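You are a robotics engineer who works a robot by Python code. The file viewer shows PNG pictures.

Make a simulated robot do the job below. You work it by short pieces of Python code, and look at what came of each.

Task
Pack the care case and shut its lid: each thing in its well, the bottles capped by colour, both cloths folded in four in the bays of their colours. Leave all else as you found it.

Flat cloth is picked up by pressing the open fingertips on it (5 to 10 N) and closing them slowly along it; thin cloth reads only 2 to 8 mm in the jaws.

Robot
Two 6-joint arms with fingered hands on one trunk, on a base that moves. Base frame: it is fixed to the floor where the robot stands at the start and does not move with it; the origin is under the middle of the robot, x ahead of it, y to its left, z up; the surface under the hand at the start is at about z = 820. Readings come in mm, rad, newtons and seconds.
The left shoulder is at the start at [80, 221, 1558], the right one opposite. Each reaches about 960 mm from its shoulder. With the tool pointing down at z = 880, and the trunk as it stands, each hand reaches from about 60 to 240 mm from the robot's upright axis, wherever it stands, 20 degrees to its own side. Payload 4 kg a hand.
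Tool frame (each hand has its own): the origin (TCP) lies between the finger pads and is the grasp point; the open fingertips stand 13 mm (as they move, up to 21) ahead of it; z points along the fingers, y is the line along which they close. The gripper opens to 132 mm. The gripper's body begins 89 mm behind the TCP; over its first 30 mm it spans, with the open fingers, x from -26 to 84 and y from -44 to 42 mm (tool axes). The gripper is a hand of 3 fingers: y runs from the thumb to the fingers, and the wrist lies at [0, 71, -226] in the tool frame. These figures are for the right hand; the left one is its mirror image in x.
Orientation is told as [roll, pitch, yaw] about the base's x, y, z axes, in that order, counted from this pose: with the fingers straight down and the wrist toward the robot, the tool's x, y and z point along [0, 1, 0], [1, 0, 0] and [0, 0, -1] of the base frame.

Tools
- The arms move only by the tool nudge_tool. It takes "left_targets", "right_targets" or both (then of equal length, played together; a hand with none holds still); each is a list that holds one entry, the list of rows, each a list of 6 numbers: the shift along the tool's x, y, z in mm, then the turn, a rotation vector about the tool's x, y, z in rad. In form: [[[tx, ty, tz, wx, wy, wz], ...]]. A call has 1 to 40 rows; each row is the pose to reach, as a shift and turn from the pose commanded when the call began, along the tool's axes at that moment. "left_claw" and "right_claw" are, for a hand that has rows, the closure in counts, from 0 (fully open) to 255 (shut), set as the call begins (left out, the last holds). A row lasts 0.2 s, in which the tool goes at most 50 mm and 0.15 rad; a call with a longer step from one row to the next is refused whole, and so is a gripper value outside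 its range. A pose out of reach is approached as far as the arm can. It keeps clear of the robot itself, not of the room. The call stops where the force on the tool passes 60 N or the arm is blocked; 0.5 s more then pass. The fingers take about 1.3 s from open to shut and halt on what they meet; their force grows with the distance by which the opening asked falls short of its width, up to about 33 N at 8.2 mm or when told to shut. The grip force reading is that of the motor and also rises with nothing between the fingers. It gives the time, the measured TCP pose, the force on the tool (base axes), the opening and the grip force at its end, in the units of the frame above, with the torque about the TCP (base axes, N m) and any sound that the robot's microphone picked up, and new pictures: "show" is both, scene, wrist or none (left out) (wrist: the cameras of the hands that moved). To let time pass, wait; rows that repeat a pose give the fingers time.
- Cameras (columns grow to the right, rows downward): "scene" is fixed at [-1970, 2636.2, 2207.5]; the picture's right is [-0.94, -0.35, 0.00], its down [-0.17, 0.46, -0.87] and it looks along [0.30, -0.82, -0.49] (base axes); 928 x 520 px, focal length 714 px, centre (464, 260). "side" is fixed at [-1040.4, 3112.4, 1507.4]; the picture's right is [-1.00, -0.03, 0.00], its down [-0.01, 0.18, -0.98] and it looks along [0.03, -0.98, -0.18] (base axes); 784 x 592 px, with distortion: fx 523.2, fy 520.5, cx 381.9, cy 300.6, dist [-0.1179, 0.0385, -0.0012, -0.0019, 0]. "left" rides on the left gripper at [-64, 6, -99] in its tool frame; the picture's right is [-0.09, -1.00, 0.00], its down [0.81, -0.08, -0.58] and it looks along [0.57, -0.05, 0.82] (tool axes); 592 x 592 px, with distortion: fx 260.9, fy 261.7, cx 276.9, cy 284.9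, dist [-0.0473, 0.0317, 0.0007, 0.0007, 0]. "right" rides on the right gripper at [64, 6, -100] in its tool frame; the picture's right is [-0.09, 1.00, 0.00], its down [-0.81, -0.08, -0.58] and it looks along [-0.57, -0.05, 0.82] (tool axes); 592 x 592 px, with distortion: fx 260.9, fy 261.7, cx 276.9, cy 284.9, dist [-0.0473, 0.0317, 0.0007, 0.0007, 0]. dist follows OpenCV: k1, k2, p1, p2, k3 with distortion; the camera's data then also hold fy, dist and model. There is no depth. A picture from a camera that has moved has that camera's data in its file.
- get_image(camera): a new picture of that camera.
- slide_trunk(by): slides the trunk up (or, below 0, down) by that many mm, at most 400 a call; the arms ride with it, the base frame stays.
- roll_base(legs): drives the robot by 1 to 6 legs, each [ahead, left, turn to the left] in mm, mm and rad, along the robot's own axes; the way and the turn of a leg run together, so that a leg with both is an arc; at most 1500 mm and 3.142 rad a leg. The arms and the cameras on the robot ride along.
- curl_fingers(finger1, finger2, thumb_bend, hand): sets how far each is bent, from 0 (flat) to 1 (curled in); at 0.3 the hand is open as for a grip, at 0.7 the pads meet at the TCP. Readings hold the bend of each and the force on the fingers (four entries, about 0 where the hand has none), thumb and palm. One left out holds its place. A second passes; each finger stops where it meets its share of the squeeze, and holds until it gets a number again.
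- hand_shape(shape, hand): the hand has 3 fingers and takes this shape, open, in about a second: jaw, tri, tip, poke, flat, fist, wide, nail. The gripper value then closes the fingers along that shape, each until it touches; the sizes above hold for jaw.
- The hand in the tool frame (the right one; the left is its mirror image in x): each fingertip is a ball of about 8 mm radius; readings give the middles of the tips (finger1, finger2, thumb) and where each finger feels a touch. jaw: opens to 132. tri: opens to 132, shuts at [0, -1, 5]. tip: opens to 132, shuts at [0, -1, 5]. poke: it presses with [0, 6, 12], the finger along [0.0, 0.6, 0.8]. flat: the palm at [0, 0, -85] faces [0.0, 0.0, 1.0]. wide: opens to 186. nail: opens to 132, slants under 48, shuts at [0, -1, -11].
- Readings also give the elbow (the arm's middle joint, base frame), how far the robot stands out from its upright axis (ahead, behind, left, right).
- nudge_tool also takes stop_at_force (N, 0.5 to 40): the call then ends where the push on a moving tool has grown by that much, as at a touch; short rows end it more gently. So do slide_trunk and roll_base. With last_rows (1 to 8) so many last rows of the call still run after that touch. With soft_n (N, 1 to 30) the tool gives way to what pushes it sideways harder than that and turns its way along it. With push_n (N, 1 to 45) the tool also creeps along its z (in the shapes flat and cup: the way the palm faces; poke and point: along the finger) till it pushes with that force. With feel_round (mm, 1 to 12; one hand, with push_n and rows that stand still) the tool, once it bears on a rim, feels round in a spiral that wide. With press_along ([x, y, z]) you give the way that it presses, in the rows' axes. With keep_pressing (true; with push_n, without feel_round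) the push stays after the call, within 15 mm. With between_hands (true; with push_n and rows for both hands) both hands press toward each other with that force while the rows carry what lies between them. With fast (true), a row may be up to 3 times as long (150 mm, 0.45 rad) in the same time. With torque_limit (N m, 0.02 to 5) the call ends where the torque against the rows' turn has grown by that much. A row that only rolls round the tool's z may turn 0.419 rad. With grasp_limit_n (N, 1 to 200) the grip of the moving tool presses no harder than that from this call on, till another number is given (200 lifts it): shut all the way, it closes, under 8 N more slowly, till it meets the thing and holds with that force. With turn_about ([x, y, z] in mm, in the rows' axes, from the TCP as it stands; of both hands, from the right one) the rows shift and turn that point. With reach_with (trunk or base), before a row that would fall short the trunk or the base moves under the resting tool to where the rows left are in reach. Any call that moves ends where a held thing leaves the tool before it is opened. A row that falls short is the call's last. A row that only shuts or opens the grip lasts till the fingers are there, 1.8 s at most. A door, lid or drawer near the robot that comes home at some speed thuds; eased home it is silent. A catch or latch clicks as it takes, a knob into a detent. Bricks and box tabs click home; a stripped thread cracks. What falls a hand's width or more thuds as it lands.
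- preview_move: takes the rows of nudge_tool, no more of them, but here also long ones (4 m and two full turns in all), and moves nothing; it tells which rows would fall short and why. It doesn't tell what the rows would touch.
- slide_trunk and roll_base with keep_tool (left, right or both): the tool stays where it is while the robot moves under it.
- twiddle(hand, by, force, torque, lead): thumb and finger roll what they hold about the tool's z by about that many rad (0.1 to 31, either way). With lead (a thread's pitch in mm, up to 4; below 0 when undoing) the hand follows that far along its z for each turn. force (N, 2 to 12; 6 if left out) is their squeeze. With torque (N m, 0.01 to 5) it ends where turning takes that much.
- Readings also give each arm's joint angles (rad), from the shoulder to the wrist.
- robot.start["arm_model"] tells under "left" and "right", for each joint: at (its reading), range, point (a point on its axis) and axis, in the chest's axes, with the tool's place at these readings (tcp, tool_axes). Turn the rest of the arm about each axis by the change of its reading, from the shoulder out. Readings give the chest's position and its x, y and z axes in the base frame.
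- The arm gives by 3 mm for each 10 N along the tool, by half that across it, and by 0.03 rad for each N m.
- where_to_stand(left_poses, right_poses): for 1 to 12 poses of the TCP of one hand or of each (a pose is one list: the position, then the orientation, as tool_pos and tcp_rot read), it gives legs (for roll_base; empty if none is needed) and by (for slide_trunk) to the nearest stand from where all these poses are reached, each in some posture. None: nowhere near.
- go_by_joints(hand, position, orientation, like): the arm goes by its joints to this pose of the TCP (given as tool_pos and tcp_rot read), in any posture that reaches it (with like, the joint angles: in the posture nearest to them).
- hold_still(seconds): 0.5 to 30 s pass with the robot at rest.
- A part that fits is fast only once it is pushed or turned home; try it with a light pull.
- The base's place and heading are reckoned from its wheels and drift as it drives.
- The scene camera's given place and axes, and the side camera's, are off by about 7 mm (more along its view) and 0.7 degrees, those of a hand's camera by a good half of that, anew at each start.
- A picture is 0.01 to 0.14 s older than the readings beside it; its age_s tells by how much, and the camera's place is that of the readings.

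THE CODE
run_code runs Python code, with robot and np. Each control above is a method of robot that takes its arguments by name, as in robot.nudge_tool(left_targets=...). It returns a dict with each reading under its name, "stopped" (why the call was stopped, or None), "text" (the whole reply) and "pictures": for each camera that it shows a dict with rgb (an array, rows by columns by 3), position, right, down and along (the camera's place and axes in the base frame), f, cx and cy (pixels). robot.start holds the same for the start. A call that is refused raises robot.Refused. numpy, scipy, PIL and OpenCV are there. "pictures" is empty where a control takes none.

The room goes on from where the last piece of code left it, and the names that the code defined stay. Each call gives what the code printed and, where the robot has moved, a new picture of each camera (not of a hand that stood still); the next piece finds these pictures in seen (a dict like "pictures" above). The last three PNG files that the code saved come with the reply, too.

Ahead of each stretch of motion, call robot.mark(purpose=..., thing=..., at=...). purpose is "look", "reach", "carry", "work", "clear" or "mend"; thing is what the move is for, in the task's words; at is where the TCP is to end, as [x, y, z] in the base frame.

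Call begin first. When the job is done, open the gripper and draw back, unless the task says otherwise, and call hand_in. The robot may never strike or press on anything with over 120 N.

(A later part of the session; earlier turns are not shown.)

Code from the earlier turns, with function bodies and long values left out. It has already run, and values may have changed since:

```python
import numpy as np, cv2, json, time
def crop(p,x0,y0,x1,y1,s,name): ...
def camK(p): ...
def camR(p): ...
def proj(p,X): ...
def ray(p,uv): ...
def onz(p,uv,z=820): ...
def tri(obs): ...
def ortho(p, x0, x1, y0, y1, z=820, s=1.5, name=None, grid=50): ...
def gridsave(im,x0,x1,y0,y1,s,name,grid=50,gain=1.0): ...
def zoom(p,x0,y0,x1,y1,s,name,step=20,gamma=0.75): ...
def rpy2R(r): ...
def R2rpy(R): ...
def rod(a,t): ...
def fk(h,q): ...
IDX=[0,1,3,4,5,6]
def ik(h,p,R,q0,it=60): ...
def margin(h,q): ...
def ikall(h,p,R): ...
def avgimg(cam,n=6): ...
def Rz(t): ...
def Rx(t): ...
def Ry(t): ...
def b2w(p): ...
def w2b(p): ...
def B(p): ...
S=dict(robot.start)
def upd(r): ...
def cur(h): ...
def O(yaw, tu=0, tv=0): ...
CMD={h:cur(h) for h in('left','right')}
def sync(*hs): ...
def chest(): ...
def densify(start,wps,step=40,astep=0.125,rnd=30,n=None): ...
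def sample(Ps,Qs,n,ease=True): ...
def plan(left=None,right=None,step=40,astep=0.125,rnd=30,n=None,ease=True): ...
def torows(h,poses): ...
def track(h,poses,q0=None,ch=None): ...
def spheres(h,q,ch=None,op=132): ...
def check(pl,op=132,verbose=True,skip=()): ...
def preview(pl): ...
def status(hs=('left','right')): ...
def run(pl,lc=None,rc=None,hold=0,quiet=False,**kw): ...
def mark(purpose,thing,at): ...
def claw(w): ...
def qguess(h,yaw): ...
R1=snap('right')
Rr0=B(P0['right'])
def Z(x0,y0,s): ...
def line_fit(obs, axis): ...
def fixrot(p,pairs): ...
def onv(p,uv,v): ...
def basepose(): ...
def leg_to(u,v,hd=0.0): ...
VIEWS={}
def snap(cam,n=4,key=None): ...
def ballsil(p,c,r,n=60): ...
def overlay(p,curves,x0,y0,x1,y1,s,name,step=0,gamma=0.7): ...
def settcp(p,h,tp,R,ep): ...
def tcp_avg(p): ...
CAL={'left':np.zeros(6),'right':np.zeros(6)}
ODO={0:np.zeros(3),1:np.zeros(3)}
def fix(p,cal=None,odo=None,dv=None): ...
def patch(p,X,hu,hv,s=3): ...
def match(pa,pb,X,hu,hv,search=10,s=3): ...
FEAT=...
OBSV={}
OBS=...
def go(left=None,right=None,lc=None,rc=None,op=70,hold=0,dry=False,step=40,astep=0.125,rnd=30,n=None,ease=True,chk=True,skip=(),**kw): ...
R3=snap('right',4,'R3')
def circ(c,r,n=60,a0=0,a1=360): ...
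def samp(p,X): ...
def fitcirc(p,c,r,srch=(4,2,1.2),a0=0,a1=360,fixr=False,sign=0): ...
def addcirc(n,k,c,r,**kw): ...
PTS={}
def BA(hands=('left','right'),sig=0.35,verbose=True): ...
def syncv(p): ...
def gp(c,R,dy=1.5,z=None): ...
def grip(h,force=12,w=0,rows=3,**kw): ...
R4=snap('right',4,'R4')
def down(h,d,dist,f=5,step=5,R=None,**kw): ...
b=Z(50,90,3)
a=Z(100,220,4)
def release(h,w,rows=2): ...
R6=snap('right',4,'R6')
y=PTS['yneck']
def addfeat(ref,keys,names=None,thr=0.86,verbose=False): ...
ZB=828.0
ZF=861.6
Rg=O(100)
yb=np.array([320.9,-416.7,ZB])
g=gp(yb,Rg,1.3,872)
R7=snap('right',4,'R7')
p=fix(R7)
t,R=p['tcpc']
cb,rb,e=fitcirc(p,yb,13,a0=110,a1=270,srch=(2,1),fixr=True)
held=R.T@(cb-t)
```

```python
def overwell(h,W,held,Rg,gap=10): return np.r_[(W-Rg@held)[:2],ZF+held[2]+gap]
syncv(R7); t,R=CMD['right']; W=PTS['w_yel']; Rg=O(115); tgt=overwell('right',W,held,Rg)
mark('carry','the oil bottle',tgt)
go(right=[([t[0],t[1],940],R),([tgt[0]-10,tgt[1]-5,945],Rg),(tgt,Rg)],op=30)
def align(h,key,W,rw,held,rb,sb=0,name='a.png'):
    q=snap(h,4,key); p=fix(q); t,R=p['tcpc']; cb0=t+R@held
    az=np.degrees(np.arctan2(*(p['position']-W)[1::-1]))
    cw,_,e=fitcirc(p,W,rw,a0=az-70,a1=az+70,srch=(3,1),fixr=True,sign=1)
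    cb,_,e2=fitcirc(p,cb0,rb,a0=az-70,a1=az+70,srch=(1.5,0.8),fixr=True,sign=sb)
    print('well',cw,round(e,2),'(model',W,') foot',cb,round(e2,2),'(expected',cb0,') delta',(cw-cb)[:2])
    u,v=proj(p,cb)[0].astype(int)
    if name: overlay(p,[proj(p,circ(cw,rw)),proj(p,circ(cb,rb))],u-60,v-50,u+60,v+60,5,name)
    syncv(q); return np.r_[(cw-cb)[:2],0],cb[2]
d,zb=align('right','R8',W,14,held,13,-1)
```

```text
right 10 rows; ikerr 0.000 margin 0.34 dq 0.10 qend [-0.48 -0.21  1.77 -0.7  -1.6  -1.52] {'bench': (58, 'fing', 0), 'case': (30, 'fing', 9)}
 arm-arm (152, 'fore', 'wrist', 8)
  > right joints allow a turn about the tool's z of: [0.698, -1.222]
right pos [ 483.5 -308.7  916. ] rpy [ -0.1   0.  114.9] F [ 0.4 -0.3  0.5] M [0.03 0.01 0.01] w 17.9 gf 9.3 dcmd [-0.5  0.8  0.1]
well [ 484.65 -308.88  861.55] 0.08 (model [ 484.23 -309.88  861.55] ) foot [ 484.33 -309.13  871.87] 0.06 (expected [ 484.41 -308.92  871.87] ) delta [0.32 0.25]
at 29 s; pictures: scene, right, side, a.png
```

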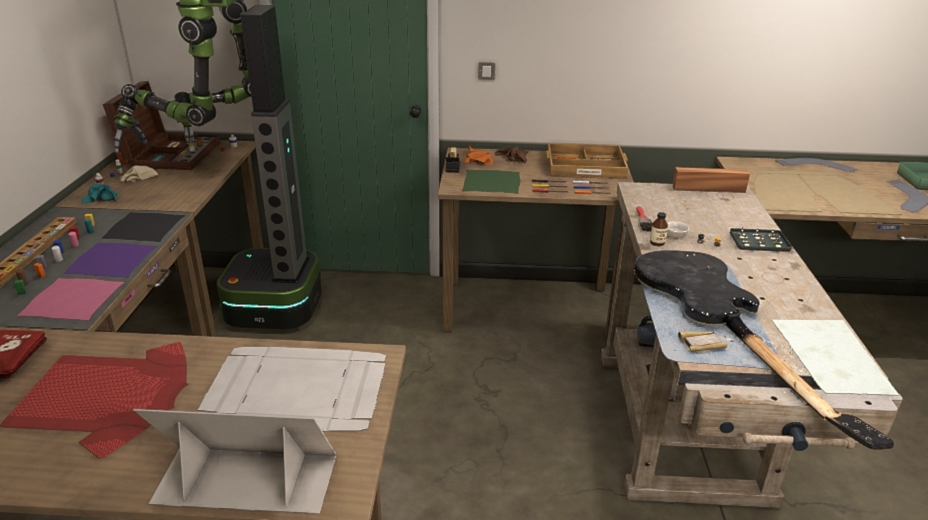

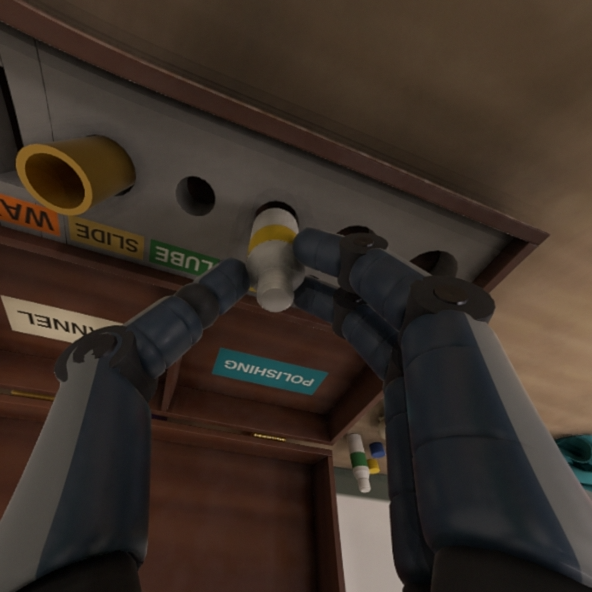

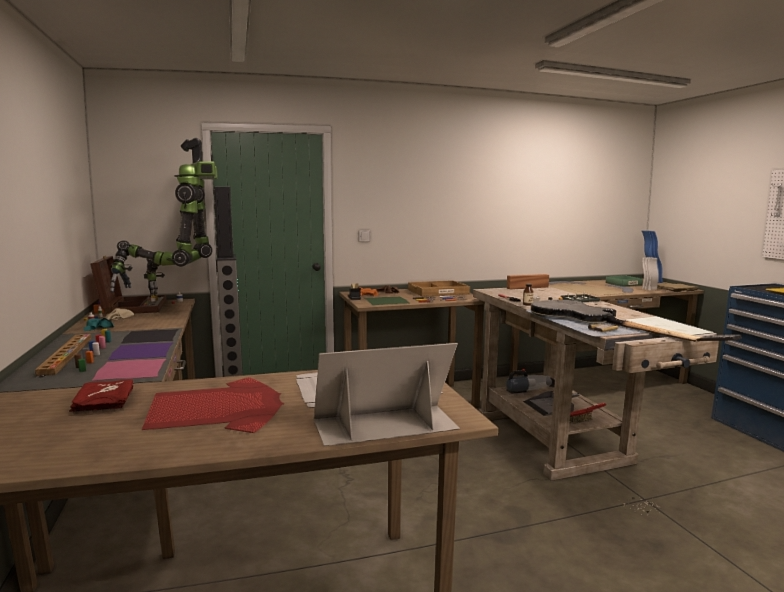

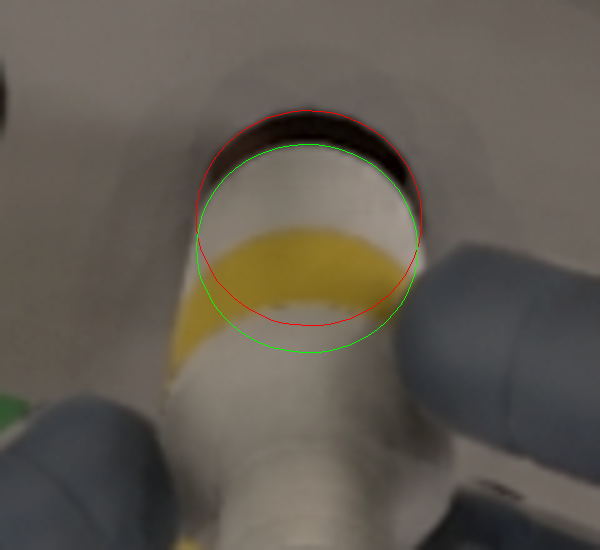

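```python
mark('carry','the oil bottle',CMD['right'][0]+d-[0,0,36])
r=down('right',d,zb-836+3,f=4,step=4.5)
z=cur('right')[0][2]-held[2]; print('foot z',z)
if z<838.5:
    mark('clear','the oil bottle',CMD['right'][0]+[0,0,55]); release('right',42)
    t,R=CMD['right']; bb=np.array([336.5,-500.3,ZB])
    for yaw in(70,60,50):
        Rg=O(yaw); wp=[(t+[0,0,62],R),([bb[0]+25,bb[1]+25,945],Rg),([bb[0],bb[1],928],Rg)]
        if go(right=wp+[(gp(bb,Rg,1,872),Rg)],dry=True,op=60): break
    mark('reach','the cleaner bottle',wp[-1][0])
    go(right=wp,rc=claw(58),op=60)
    R9=snap('right',4,'R9'); p=fix(R9); az=np.degrees(np.arctan2(*(p['position']-bb)[1::-1]))
    print(fitcirc(p,bb,19,a0=az-80,a1=az+80,srch=(2,1)),fitcirc(p,bb,19,a0=az-80,a1=az+80,srch=(2,1),fixr=True))
```

```text
STOPPED: stopped in row 9 (right hand): the force on the tool changed by as much as was asked; the commanded pose now lies on the row's line, as far along as the tool got
  > right joints allow a turn about the tool's z of: [0.873, -1.222] | stopped in row 9 (right hand): the force on the tool changed by as much as was asked; the commanded pose now lies on the row's line, as far along as the tool got
right pos [ 484.  -308.8  878.9] rpy [ -0.1  -0.1 114.9] F [-0.2  0.1 -0.8] M [0.01 0.02 0.01] w 19.5 gf 11.4 dcmd [0. 0. 0.]
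foot z 834.6038719021841
  > right joints allow a turn about the tool's z of: [0.873, -1.222]
right 13 rows; ikerr 0.000 margin 0.26 dq 0.13 qend [ 0.29 -0.5   1.84 -0.7  -1.44 -1.37] {'bench': (38, 'fing', 12), 'rightwall': (61, 'fing', 12), 'case': (14, 'fing', 0)}
 arm-arm (153, 'fore', 'wrist', 1)
right 11 rows; ikerr 0.000 margin 0.26 dq 0.13 qend [ 0.28 -0.54  2.03 -0.7  -1.56 -1.46] {'bench': (67, 'fing', 0), 'rightwall': (62, 'fing', 10), 'case': (15, 'fing', 0)}
 arm-arm (153, 'fore', 'wrist', 1)
  > right joints allow a turn about the tool's z of: [0.175, 0.0]
right pos [ 337.  -499.7  927.6] rpy [ 0.2 -0.1 70.1] F [-0.3 -0.2 -0.3] M [ 0.   -0.03 -0.01] w 58.2 gf 0.1 dcmd [ 0.5  0.6 -0.4]
(array([ 336.92, -498.37,  828.  ]), np.float64(19.015396325592008), 0.0679532717306815) (array([ 336.9 , -498.32,  828.  ]), 19, 0.0707136594213385)
at 35 s; pictures: scene, right, side
```

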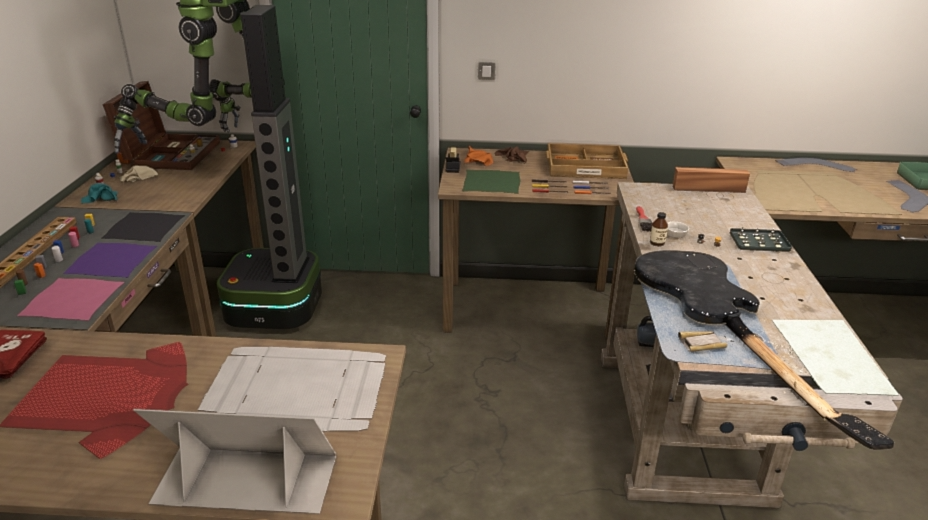

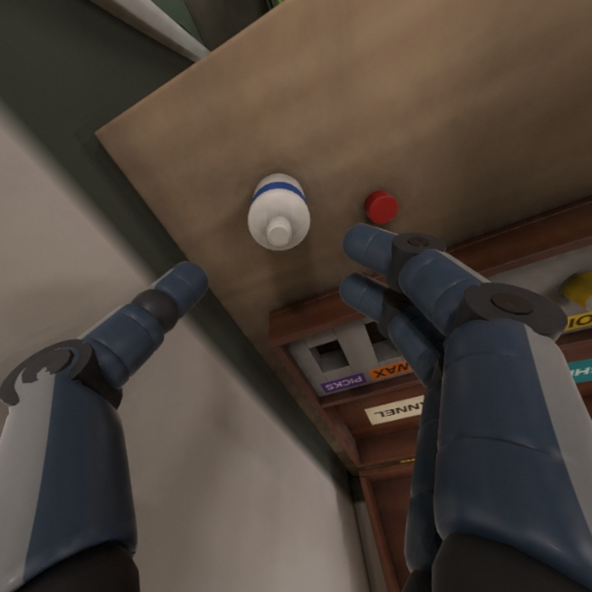

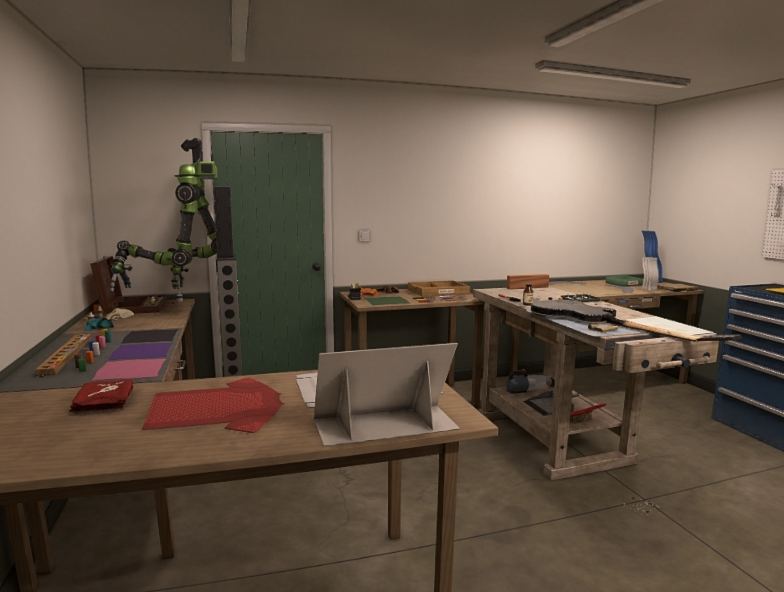

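```python
print('corner',*tri([(fix(R3),(335,364)),(fix(R4),(360,416)),(fix(VIEWS['R8']),(551,235))]))
ortho(fix(R3),420,560,-280,-140,z=872,s=5,name='a.png',grid=10)
p=fix(R7); bb=np.array([336.9,-498.3,ZB])
overlay(p,[proj(p,circ(bb,19)),proj(p,circ(bb+[0,0,44],19)),proj(p,circ(bb+[0,0,65.5],5.7)),proj(p,circ(bb+[0,0,52],7.2))],35,200,185,340,5,'b.png')
```

```text
corner [ 431.37 -153.61  871.12] [[0.9, -0.4], [-0.3, 1.5], [-1.9, -0.7]]
at 35 s; pictures: a.png, b.png
```

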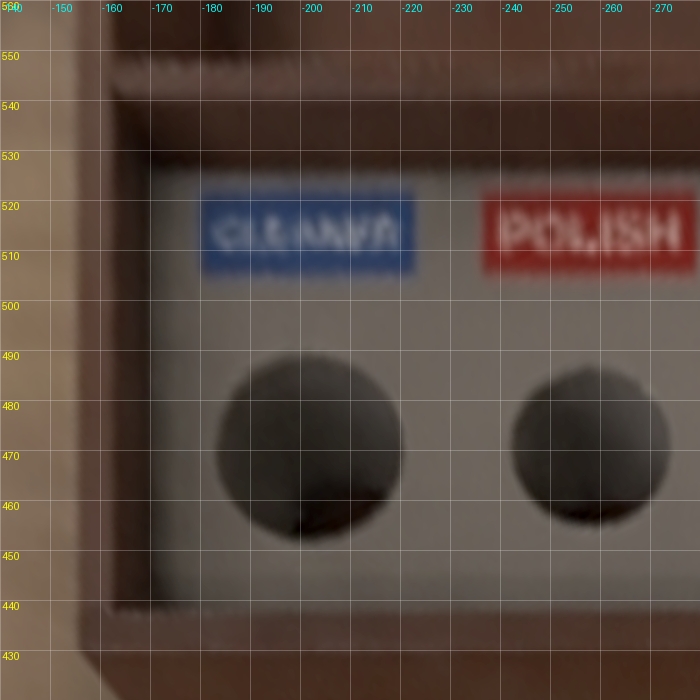

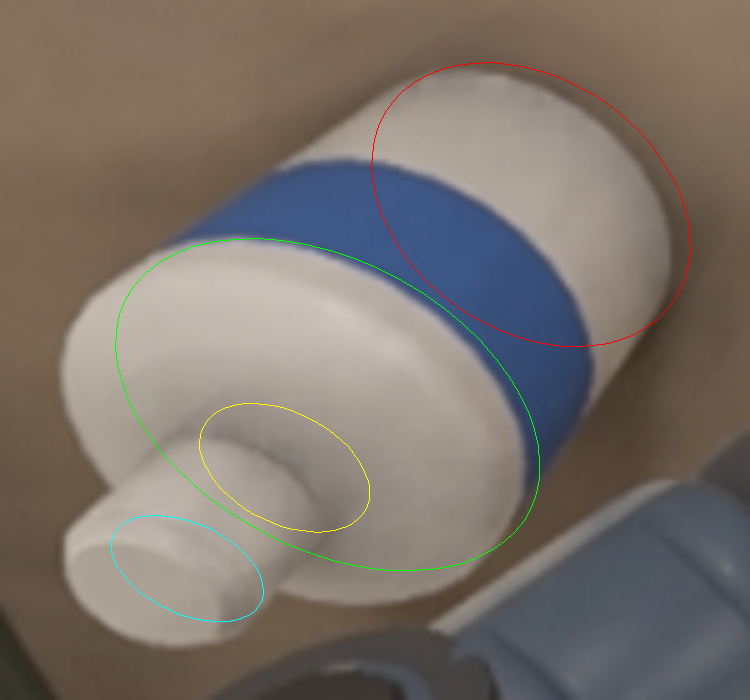

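```python
def azim(p,c): return np.degrees(np.arctan2(*(p['position']-c)[1::-1]))
def heldfoot(h,key,c,r,sign=0):
    q=snap(h,4,key); p=fix(q); t,R=p['tcpc']; az=azim(p,c)
    cb,rb,e=fitcirc(p,c,r,a0=az-75,a1=az+75,srch=(3,1),fixr=True,sign=sign); held=R.T@(cb-t); print('foot',cb,round(e,2),'held',held); syncv(q); return held
syncv(R9); Rg=O(70); bb=np.array([336.9,-498.8,ZB]); g=gp(bb,Rg,0.8,873)
mark('reach','the cleaner bottle',g)
go(right=[(g+[0,0,32],Rg),(g,Rg)],step=20,rnd=10,chk=False)
grip('right',13,rows=4)
held=heldfoot('right','R10',bb,19)
t,R=CMD['right']; W=PTS['w_blue']; Rg=O(150); tgt=overwell('right',W,held,Rg,13)
mark('carry','the cleaner bottle',tgt)
go(right=[([t[0]+5,t[1]+8,935],O(72)),([400,-330,965],O(118)),([tgt[0]-8,tgt[1]-8,955],Rg),(tgt,Rg)],op=40)
d,zb=align('right','R11',W,20,held,19,-1)
```

```text
> right joints allow a turn about the tool's z of: [1.047, -0.175]
right pos [ 336.2 -499.9  874.4] rpy [ 0.2  0.  70.1] F [-0.9 -0.1 -0.5] M [-0.04  0.   -0.01] w 58.2 gf 0.1 dcmd [-0.4 -0.3  1.4]
  > right joints allow a turn about the tool's z of: [1.047, -0.175]
right pos [ 335.8 -500.   874.2] rpy [ 0.2  0.  70.1] F [0.3 0.2 0.3] M [-0.    0.03 -0.01] w 30.3 gf 13.3 dcmd [-0.8 -0.4  1.2]
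tips [[11.7, 21.8, 4.8], [-13.2, 21.7, 5.2], [-0.7, -23.5, 2.6]] [5.5, 5.6, 0.1, 0.0, 10.6, 0.0]
foot [ 336.82 -500.67  828.  ] 0.05 held [-1.14 -0.17 45.62]
right 16 rows; ikerr 0.000 margin 0.32 dq 0.14 qend [-0.76 -0.16  1.73 -0.68 -1.4  -1.78] {'bench': (61, 'fing', 0), 'rightwall': (67, 'fing', 0), 'case': (34, 'fing', 15)}
 arm-arm (77, 'fore', 'wrist', 14)
STOPPED: stopped in row 6 (right hand): the held thing left the tool; the commanded pose is now the measured one
  > right joints allow a turn about the tool's z of: [0.524, -1.047] | stopped in row 6 (right hand): the held thing left the tool; the commanded pose is now the measured one
right pos [ 358.  -449.4  944.8] rpy [ 0.1  0.6 83.8] F [0.3 0.3 0.5] M [ 0.02  0.03 -0.01] w 9.8 gf 0.1 dcmd [0. 0. 0.]
well [ 483.89 -195.13  861.6 ] 0.06 (model [ 483.49 -195.99  861.6 ] ) foot [ 360.1  -450.63  899.  ] 0.23 (expected [ 358.17 -450.47  899.  ] ) delta [123.79 255.5 ]
at 41 s; pictures: scene, right, side, a.png
```

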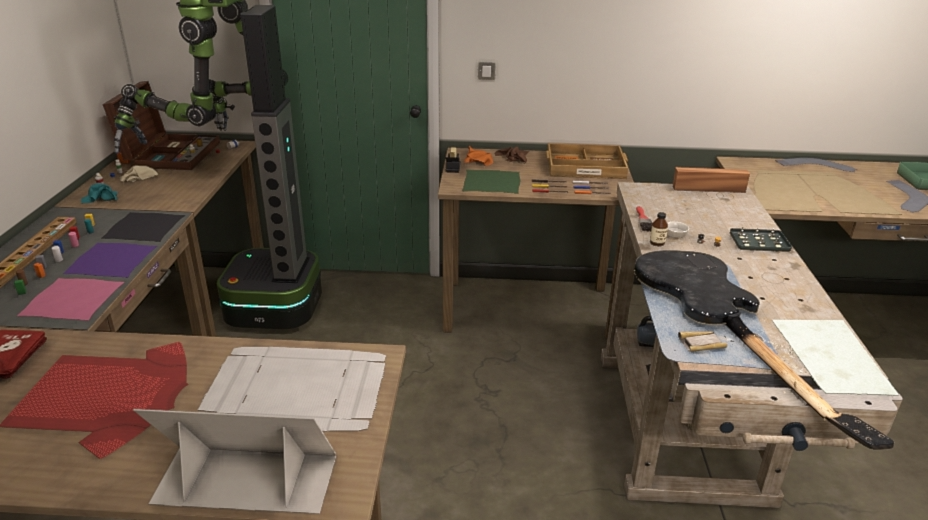

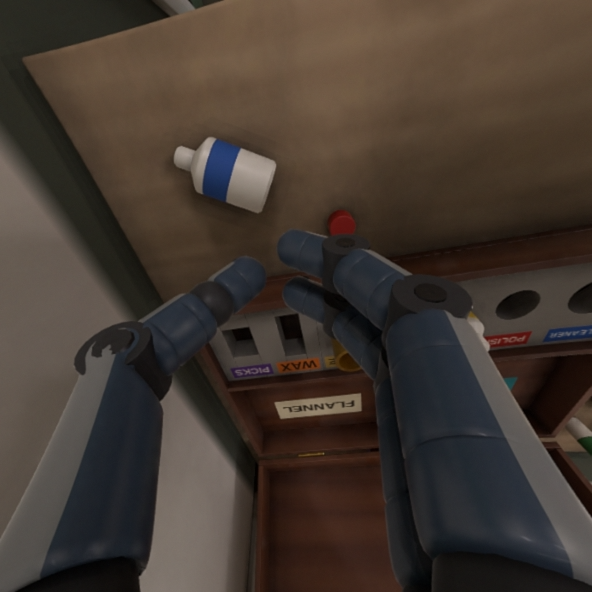

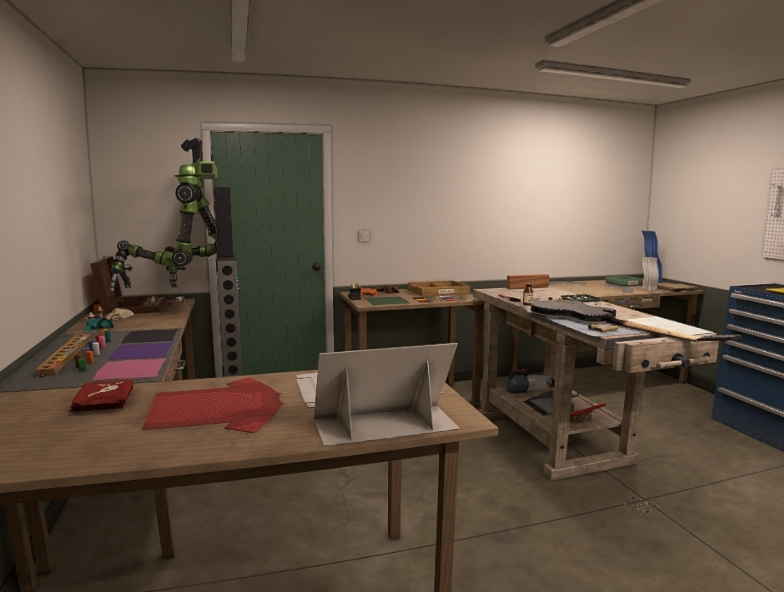

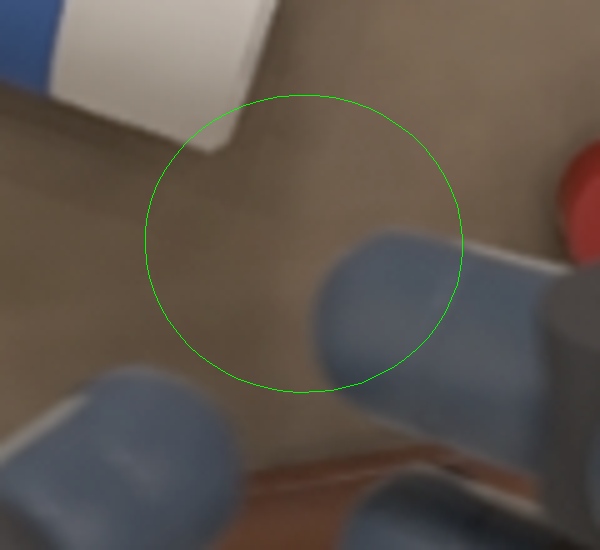

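```python
R11=VIEWS['R11']; p=fix(R11)
ortho(p,270,420,-620,-400,z=847,s=5,name='a.png',grid=10)
obs=[(fix(R1),(30,262)),(fix(R1),(0,197)),(fix(R9),(0,100)),(fix(R9),(150,245)),(fix(R11),(0,128)),(fix(R11),(100,262)),(fix(Rr0),Z(100,220,4)(440,800)),(fix(Rr0),Z(100,220,4)(1200,640))]
zoom(R11,0,40,200,340,3,'b.png'); zoom(R9,0,60,260,360,3,'c.png')
```

```text
at 41 s; pictures: a.png, b.png, c.png
```

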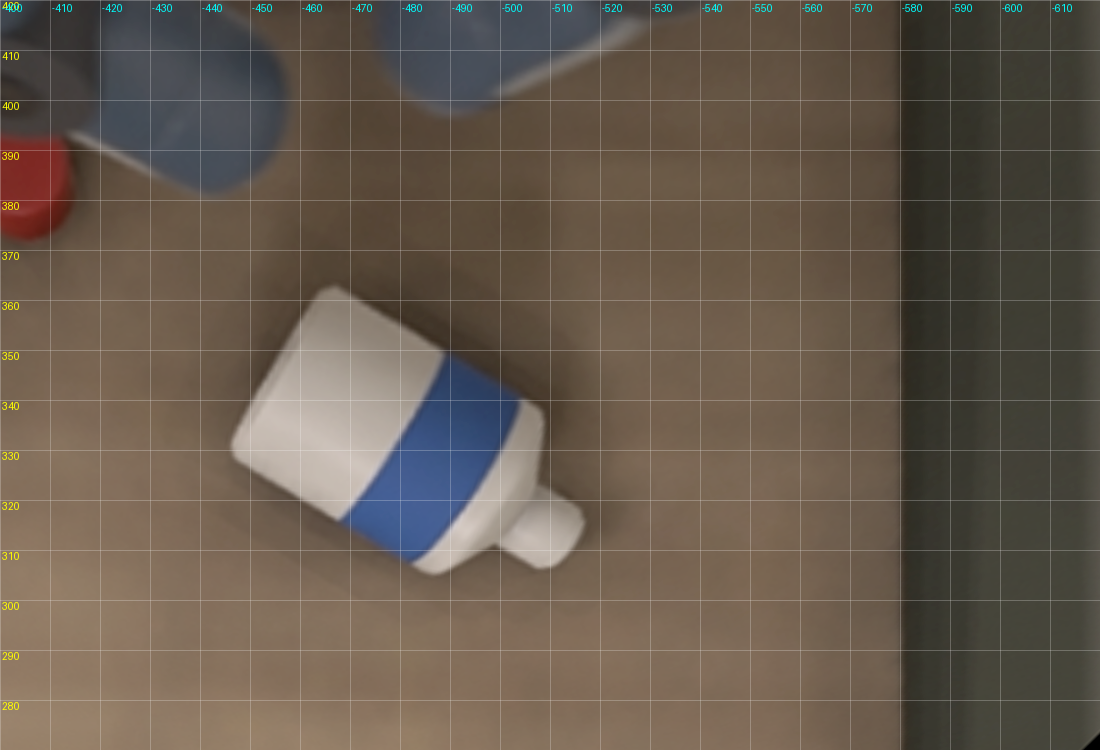

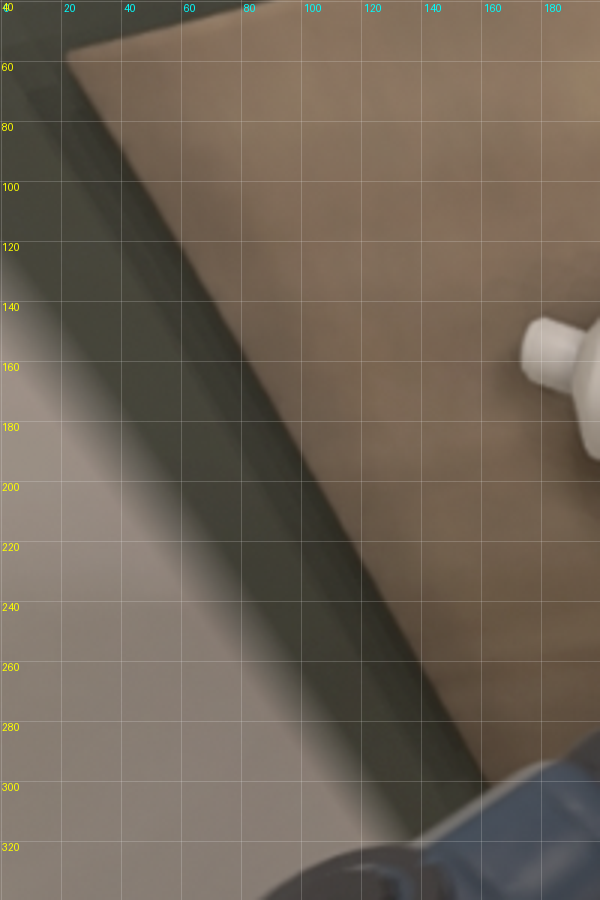

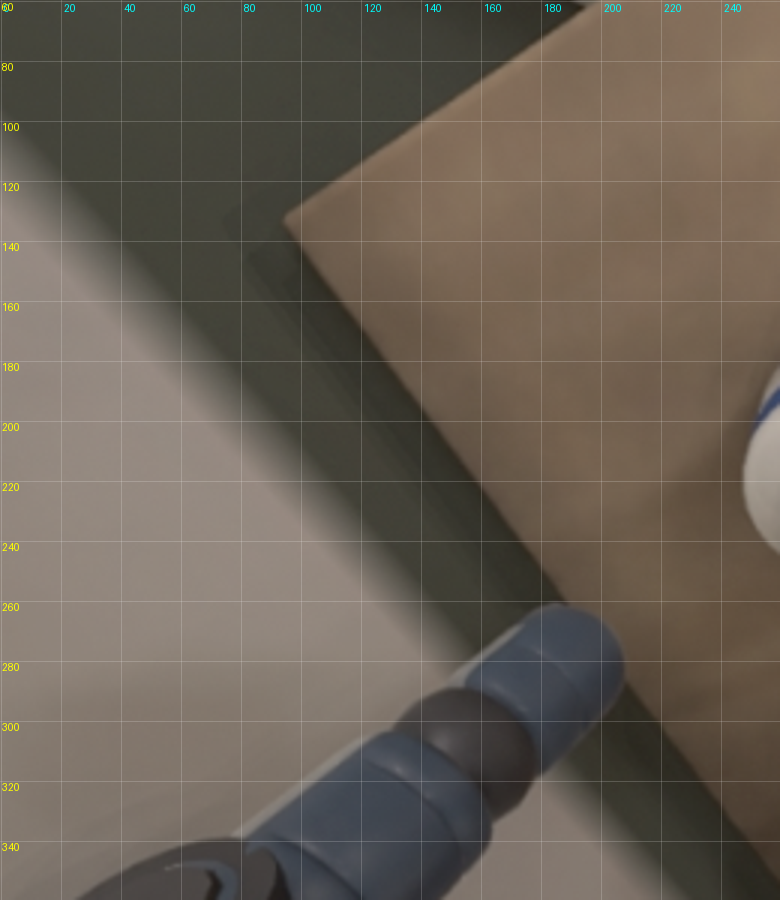

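```python
print(line_fit([(fix(R1),(30,262)),(fix(R1),(0,197)),(fix(R9),(0,103)),(fix(R9),(150,275)),(fix(R11),(0,140)),(fix(R11),(100,282)),(fix(Rr0),Z(100,220,4)(440,800)),(fix(Rr0),Z(100,220,4)(1200,640))],0))
ax=np.array([-0.52,-0.855,0]); ax/=np.linalg.norm(ax); bbase=np.array([346,-455,845.]); bc=bbase+ax*26
def tq(h,p,R,q0=None):
    c,Rc=chest(); q,e=ik(h,Rc.T@(np.array(p,float)-c),Rc.T@R,S[h+'_joint angles'] if q0 is None else q0,100); return q,e
for yaw in(-31,149):
  for ph in(-15,0,15):
    for dz in(5,30,60):
        R=rod(ax,np.radians(ph))@O(yaw); q,e=tq('right',bc+[0,0,dz],R); print(yaw,ph,dz,'z',R[:,2].round(2),q[IDX],round(e,3))
```

```text
(array([-597.58,  876.9 ]), array([ 6.6,  1.1, -3.1, -2.2,  0.1,  1.3, -2.7, -1.1]))
-31 -15 5 z [-0.22  0.13 -0.97] [ 0.57 -0.16  1.46 -0.02 -2.01 -0.03] 0.327
-31 -15 30 z [-0.22  0.13 -0.97] [ 0.57 -0.18  1.58 -0.02 -2.01 -0.03] 0.449
-31 -15 60 z [-0.22  0.13 -0.97] [ 0.57 -0.2   1.72 -0.02 -2.01 -0.03] 0.605
-31 0 5 z [ 0.  0. -1.] [ 0.57 -0.33  1.66 -0.02 -2.01 -0.03] 0.033
-31 0 30 z [ 0.  0. -1.] [ 0.57 -0.35  1.76 -0.02 -2.01 -0.03] 0.128
-31 0 60 z [ 0.  0. -1.] [ 0.57 -0.37  1.87 -0.02 -2.01 -0.03] 0.247
-31 15 5 z [ 0.22 -0.13 -0.97] [ 0.58 -0.49  1.8  -0.02 -1.75 -0.03] 0.0
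-31 15 30 z [ 0.22 -0.13 -0.97] [ 0.58 -0.51  1.89 -0.02 -1.81 -0.03] 0.0
-31 15 60 z [ 0.22 -0.13 -0.97] [ 0.58 -0.53  1.99 -0.02 -1.9  -0.03] 0.0
149 -15 5 z [-0.22  0.13 -0.97] [ 0.59 -0.54  1.82  0.02 -0.86 -3.  ] 0.198
149 -15 30 z [-0.22  0.13 -0.97] [ 0.59 -0.56  1.91  0.02 -0.92 -3.  ] 0.196
149 -15 60 z [-0.22  0.13 -0.97] [ 0.59 -0.58  2.02  0.02 -1.   -3.  ] 0.193
149 0 5 z [ 0.  0. -1.] [ 0.61 -0.67  1.85  0.08 -0.49 -3.  ] 0.273
149 0 30 z [ 0.  0. -1.] [ 0.61 -0.7   1.94  0.07 -0.55 -3.  ] 0.261
149 0 60 z [ 0.  0. -1.] [ 0.61 -0.73  2.05  0.06 -0.62 -3.  ] 0.251
149 15 5 z [ 0.22 -0.13 -0.97] [ 1.54 -0.62  1.88  1.03 -0.92 -3.  ] 1.718
149 15 30 z [ 0.22 -0.13 -0.97] [ 1.47 -0.67  1.98  0.99 -0.89 -3.  ] 1.62
149 15 60 z [ 0.22 -0.13 -0.97] [ 1.38 -0.73  2.09  0.93 -0.85 -3.  ] 1.497
at 41 s; pictures: none, as the robot has not moved
```

```python
OBS['rightwall']=([-2000,-2000,0],[2000,-598,3000]); OBS['bench']=([230,-605,700],[880,2000,826])
def pv(left=None,right=None,**kw):
    pl=plan(left=left,right=right,**kw); r=robot.preview_move(**{h+'_targets':[torows(h,p[:40])] for h,p in pl.items()}); return [l[:170] for l in r['text'].split('\n') if 'fingertips at' not in l]
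for yaw in(-31,-20,-10):
  for ph in(5,9,13):
    R=rod(ax,np.radians(ph))@O(yaw); Rm=rod(ax,np.radians(ph))@O(30)
    print(yaw,ph,pv(right=[(bc+[12,12,62],Rm),(bc+[0,0,42],R),(bc+[0,0,4],R)]))
```

```text
-31 5 ['right hand would fall short: row 14, 15, 16, 17, 18 (row 14: joint 5 at its end (1 is at the shoulder); short by 1.0 mm and 0.122 rad; another posture of the arm reaches ']
-31 9 ["right hand would fall short: row 13, 14, 15, 16, 17, 18, 19, 20 (row 13: the arm would meet the robot's body; short by 2.0 mm and 0.087 rad; another posture of the arm re"]
-31 13 ["right hand would fall short: row 14, 15, 16, 17, 18, 19, 20 (row 14: the arm would meet the robot's body; short by 3.0 mm and 0.14 rad; the last pose is in reach with the"]
-20 5 ["right hand would fall short: row 14, 15 (row 14: the arm would meet the robot's body; short by 2.0 mm and 0.122 rad; another posture of the arm reaches the last pose; wit"]
-20 9 ["right hand would fall short: row 13, 14, 15, 16, 17, 18 (row 13: the arm would meet the robot's body; short by 4.0 mm and 0.14 rad; another posture of the arm reaches the"]
-20 13 ["right hand would fall short: row 13, 14, 15, 16, 17, 18 (row 13: the arm would meet the robot's body; short by 2.0 mm and 0.07 rad; the last pose is in reach with the tru"]
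-10 5 ['every row is in reach']
-10 9 ["right hand would fall short: row 13, 14, 15, 16, 17 (row 13: the arm would meet the robot's body; short by 4.0 mm and 0.105 rad; another posture of the arm reaches the la"]
-10 13 ["right hand would fall short: row 14, 15, 16, 17 (row 14: the arm would meet the robot's body; short by 6.0 mm and 0.157 rad; the last pose is in reach with the trunk move"]
at 41 s; pictures: scene, side
```

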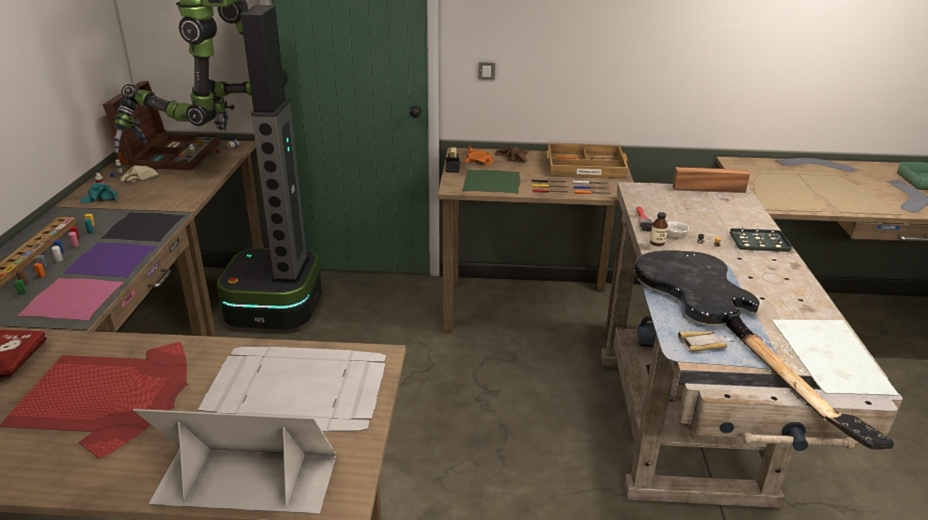

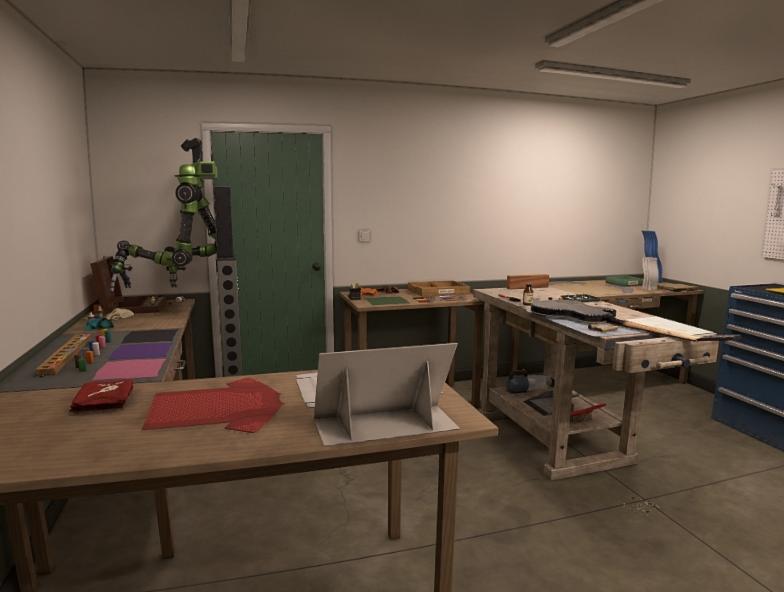

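```python
c,Rc=chest(); ch=(c+[-130,0,0],Rc)
sp=np.array([368,-255,845.]); 
Rp=rod(ax,np.radians(10))@O(-31)
seq=[(np.array([228,-449,945.]),O(84)),(bc+[-10,10,70],rod(ax,np.radians(12))@O(20)),(bc+[0,0,48],Rp),(bc+[0,0,4],Rp),(bc+[0,0,28],Rp),(np.array([340,-350,872.]),O(-62,8)),(sp+[0,0,4],O(-90)),(sp+[-4,0,4],O(-90,60)),(sp+[-10,0,90],O(-90,55)),(np.array([440,-210,950.]),O(-110,0)),(np.array([484,-196,915.]),O(-120)@Ry(np.radians(30)))]
print(seq[-1][1].round(2))
Ps,Qs=densify(seq[0],seq[1:],rnd=0); poses=sample(Ps,Qs,80,False); tr=track('right',poses,ch=ch)
for (q,e),(p_,R_) in list(zip(tr,poses))[::5]: print(p_.round(0),q[IDX],round(e,3))
mark('mend','the cleaner bottle',[228,-449,945])
r=upd(robot.roll_base(legs=[[-130,0,0]])); EPOCH=2; ODO[2]=np.zeros(3); print(r['stopped'],basepose()); sync(); status()
```

```text
[[ 0.75 -0.5   0.43]
 [-0.43 -0.87 -0.25]
 [ 0.5   0.   -0.87]]
[ 234. -450.  943.] [-0.02 -0.53  2.07 -0.68 -1.67 -1.38] 0.0
[ 267. -456.  933.] [ 0.04 -0.42  1.98 -0.63 -1.82 -1.09] 0.0
[ 299. -463.  922.] [ 0.09 -0.31  1.88 -0.51 -1.94 -0.76] 0.0
[ 324. -468.  912.] [ 0.15 -0.23  1.78 -0.35 -2.01 -0.41] 0.015
[ 328. -473.  903.] [ 0.25 -0.19  1.73 -0.13 -2.01 -0.1 ] 0.066
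[ 332. -477.  893.] [ 0.35 -0.16  1.68  0.1  -2.01  0.21] 0.033
[ 335. -440.  873.] [ 0.29 -0.18  1.63  0.26 -1.94  0.44] 0.0
[ 340. -351.  872.] [ 0.11 -0.24  1.66  0.58 -1.7   0.93] 0.0
[ 361. -279.  855.] [-0.12 -0.17  1.54  0.7  -1.39  1.43] 0.0
[ 367. -255.  849.] [-0.23 -0.28  1.6   0.74 -1.03  1.41] 0.0
[ 366. -255.  849.] [-0.34 -0.42  1.57  0.99 -0.57  0.97] 0.0
[ 364. -255.  849.] [-0.5  -0.43  1.35  2.33 -0.34 -0.53] 0.0
[ 366. -251.  936.] [-0.47 -0.56  1.82  0.92 -0.36  1.03] 0.0
[ 397. -233.  942.] [-0.4  -0.38  1.88  0.55 -0.78  1.72] 0.0
[ 429. -216.  948.] [-0.32 -0.13  1.77  0.55 -1.14  2.05] 0.0
[ 459. -204.  935.] [-0.4  -0.08  1.67  0.37 -0.97  2.21] 0.0
None (array([ -17.74, -167.33]), np.float64(0.0050000000000000044))
left pos [ 478.8   47.7 1016.3] rpy [  -0.3   -0.1 -114.4] F [ 0.5 -0.1 -0.4] M [-0.01  0.   -0.01] w 131.9 gf 0.1 dcmd [0. 0. 0.]
right pos [ 230.5 -450.4  943.9] rpy [ 0.2  0.6 83.7] F [ 0.1 -0.4  0.1] M [-0.02 -0.    0.01] w 0.0 gf 12.7 dcmd [0. 0. 0.]
at 43 s; pictures: scene, right, left, side
```

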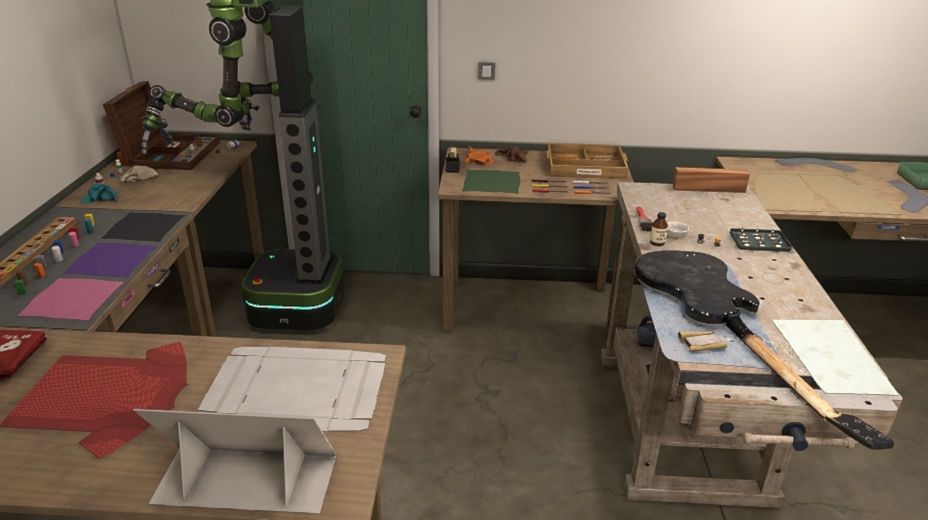

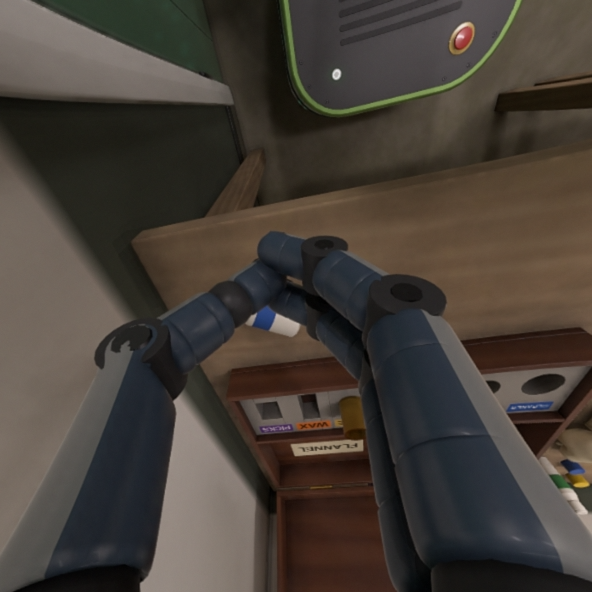

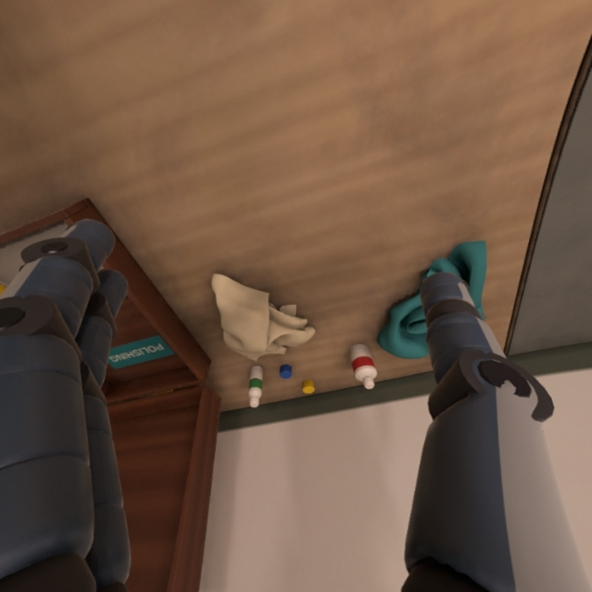

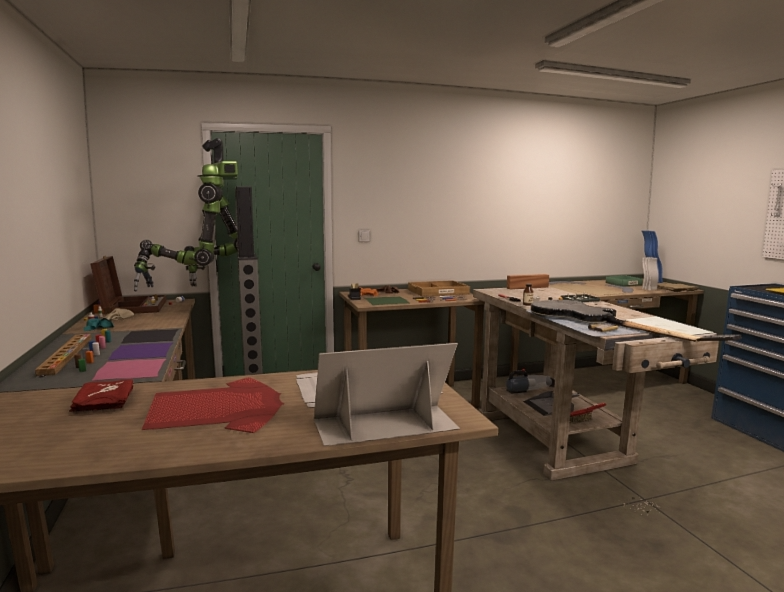

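```python
L4=snap('left',4,'L4'); R12=snap('right',4,'R12')
Rp=rod(ax,np.radians(15))@O(-31)
mark('mend','the cleaner bottle',bc+[0,0,46])
go(right=[(bc+[-22,10,64],rod(ax,np.radians(16))@O(22)),(bc-Rp[:,2]*46,Rp)],rc=claw(64),op=66,astep=0.135)
R13=snap('right',4,'R13'); p=fix(R13)
ortho(p,270,420,-560,-380,z=847,s=5,name='a.png',grid=10)
for ys in(-90,-75,-60):
    Ps,Qs=densify((sp,O(ys)),[(sp,O(ys)@Ry(np.radians(-60)))],rnd=0); tr=track('right',sample(Ps,Qs,8,False),q0=[-0.12,-0.17,0,1.54,0.7,-1.39,1.43]); print(ys,(O(ys)@Ry(np.radians(-60)))[:,2].round(2),[q[4:].round(2).tolist() for q,e in tr])
```

```text
right 18 rows; ikerr 0.000 margin 0.04 dq 0.12 qend [ 0.32 -0.25  1.75  0.1  -1.93  0.24] {'bench': (39, 'fing', 17), 'rightwall': (64, 'wrist', 17), 'case': (61, 'fing', 17)}
 arm-arm (284, 'fore', 'wrist', 0)
  > right joints allow a turn about the tool's z of: [1.571, -3.142]
right pos [ 320.1 -471.8  889.6] rpy [ -0.3 -15.1 -30.9] F [-0.  -0.1  0.2] M [ 0.02 -0.01  0.  ] w 63.2 gf 0.1 dcmd [-2.2 -0.7  0.2]
-90 [-0.87 -0.   -0.5 ] [[0.72, -1.38, 1.65], [0.74, -1.47, 1.71], [0.75, -1.54, 1.75], [0.77, -1.59, 1.77], [0.78, -1.61, 1.77], [0.78, -1.54, 1.67], [0.78, -1.71, 1.82], [0.78, -1.82, 1.89]]
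-75 [-0.84 -0.22 -0.5 ] [[0.69, -1.53, 1.47], [0.68, -1.6, 1.53], [0.68, -1.66, 1.58], [0.68, -1.69, 1.61], [0.68, -1.66, 1.6], [0.66, -1.77, 1.69], [0.66, -1.87, 1.76], [0.65, -1.97, 1.83]]
-60 [-0.75 -0.43 -0.5 ] [[0.63, -1.67, 1.28], [0.61, -1.72, 1.36], [0.59, -1.76, 1.42], [0.58, -1.77, 1.45], [0.55, -1.67, 1.42], [0.53, -1.82, 1.53], [0.52, -1.92, 1.61], [0.51, -2.01, 1.67]]
at 47 s; pictures: scene, right, side, a.png
```

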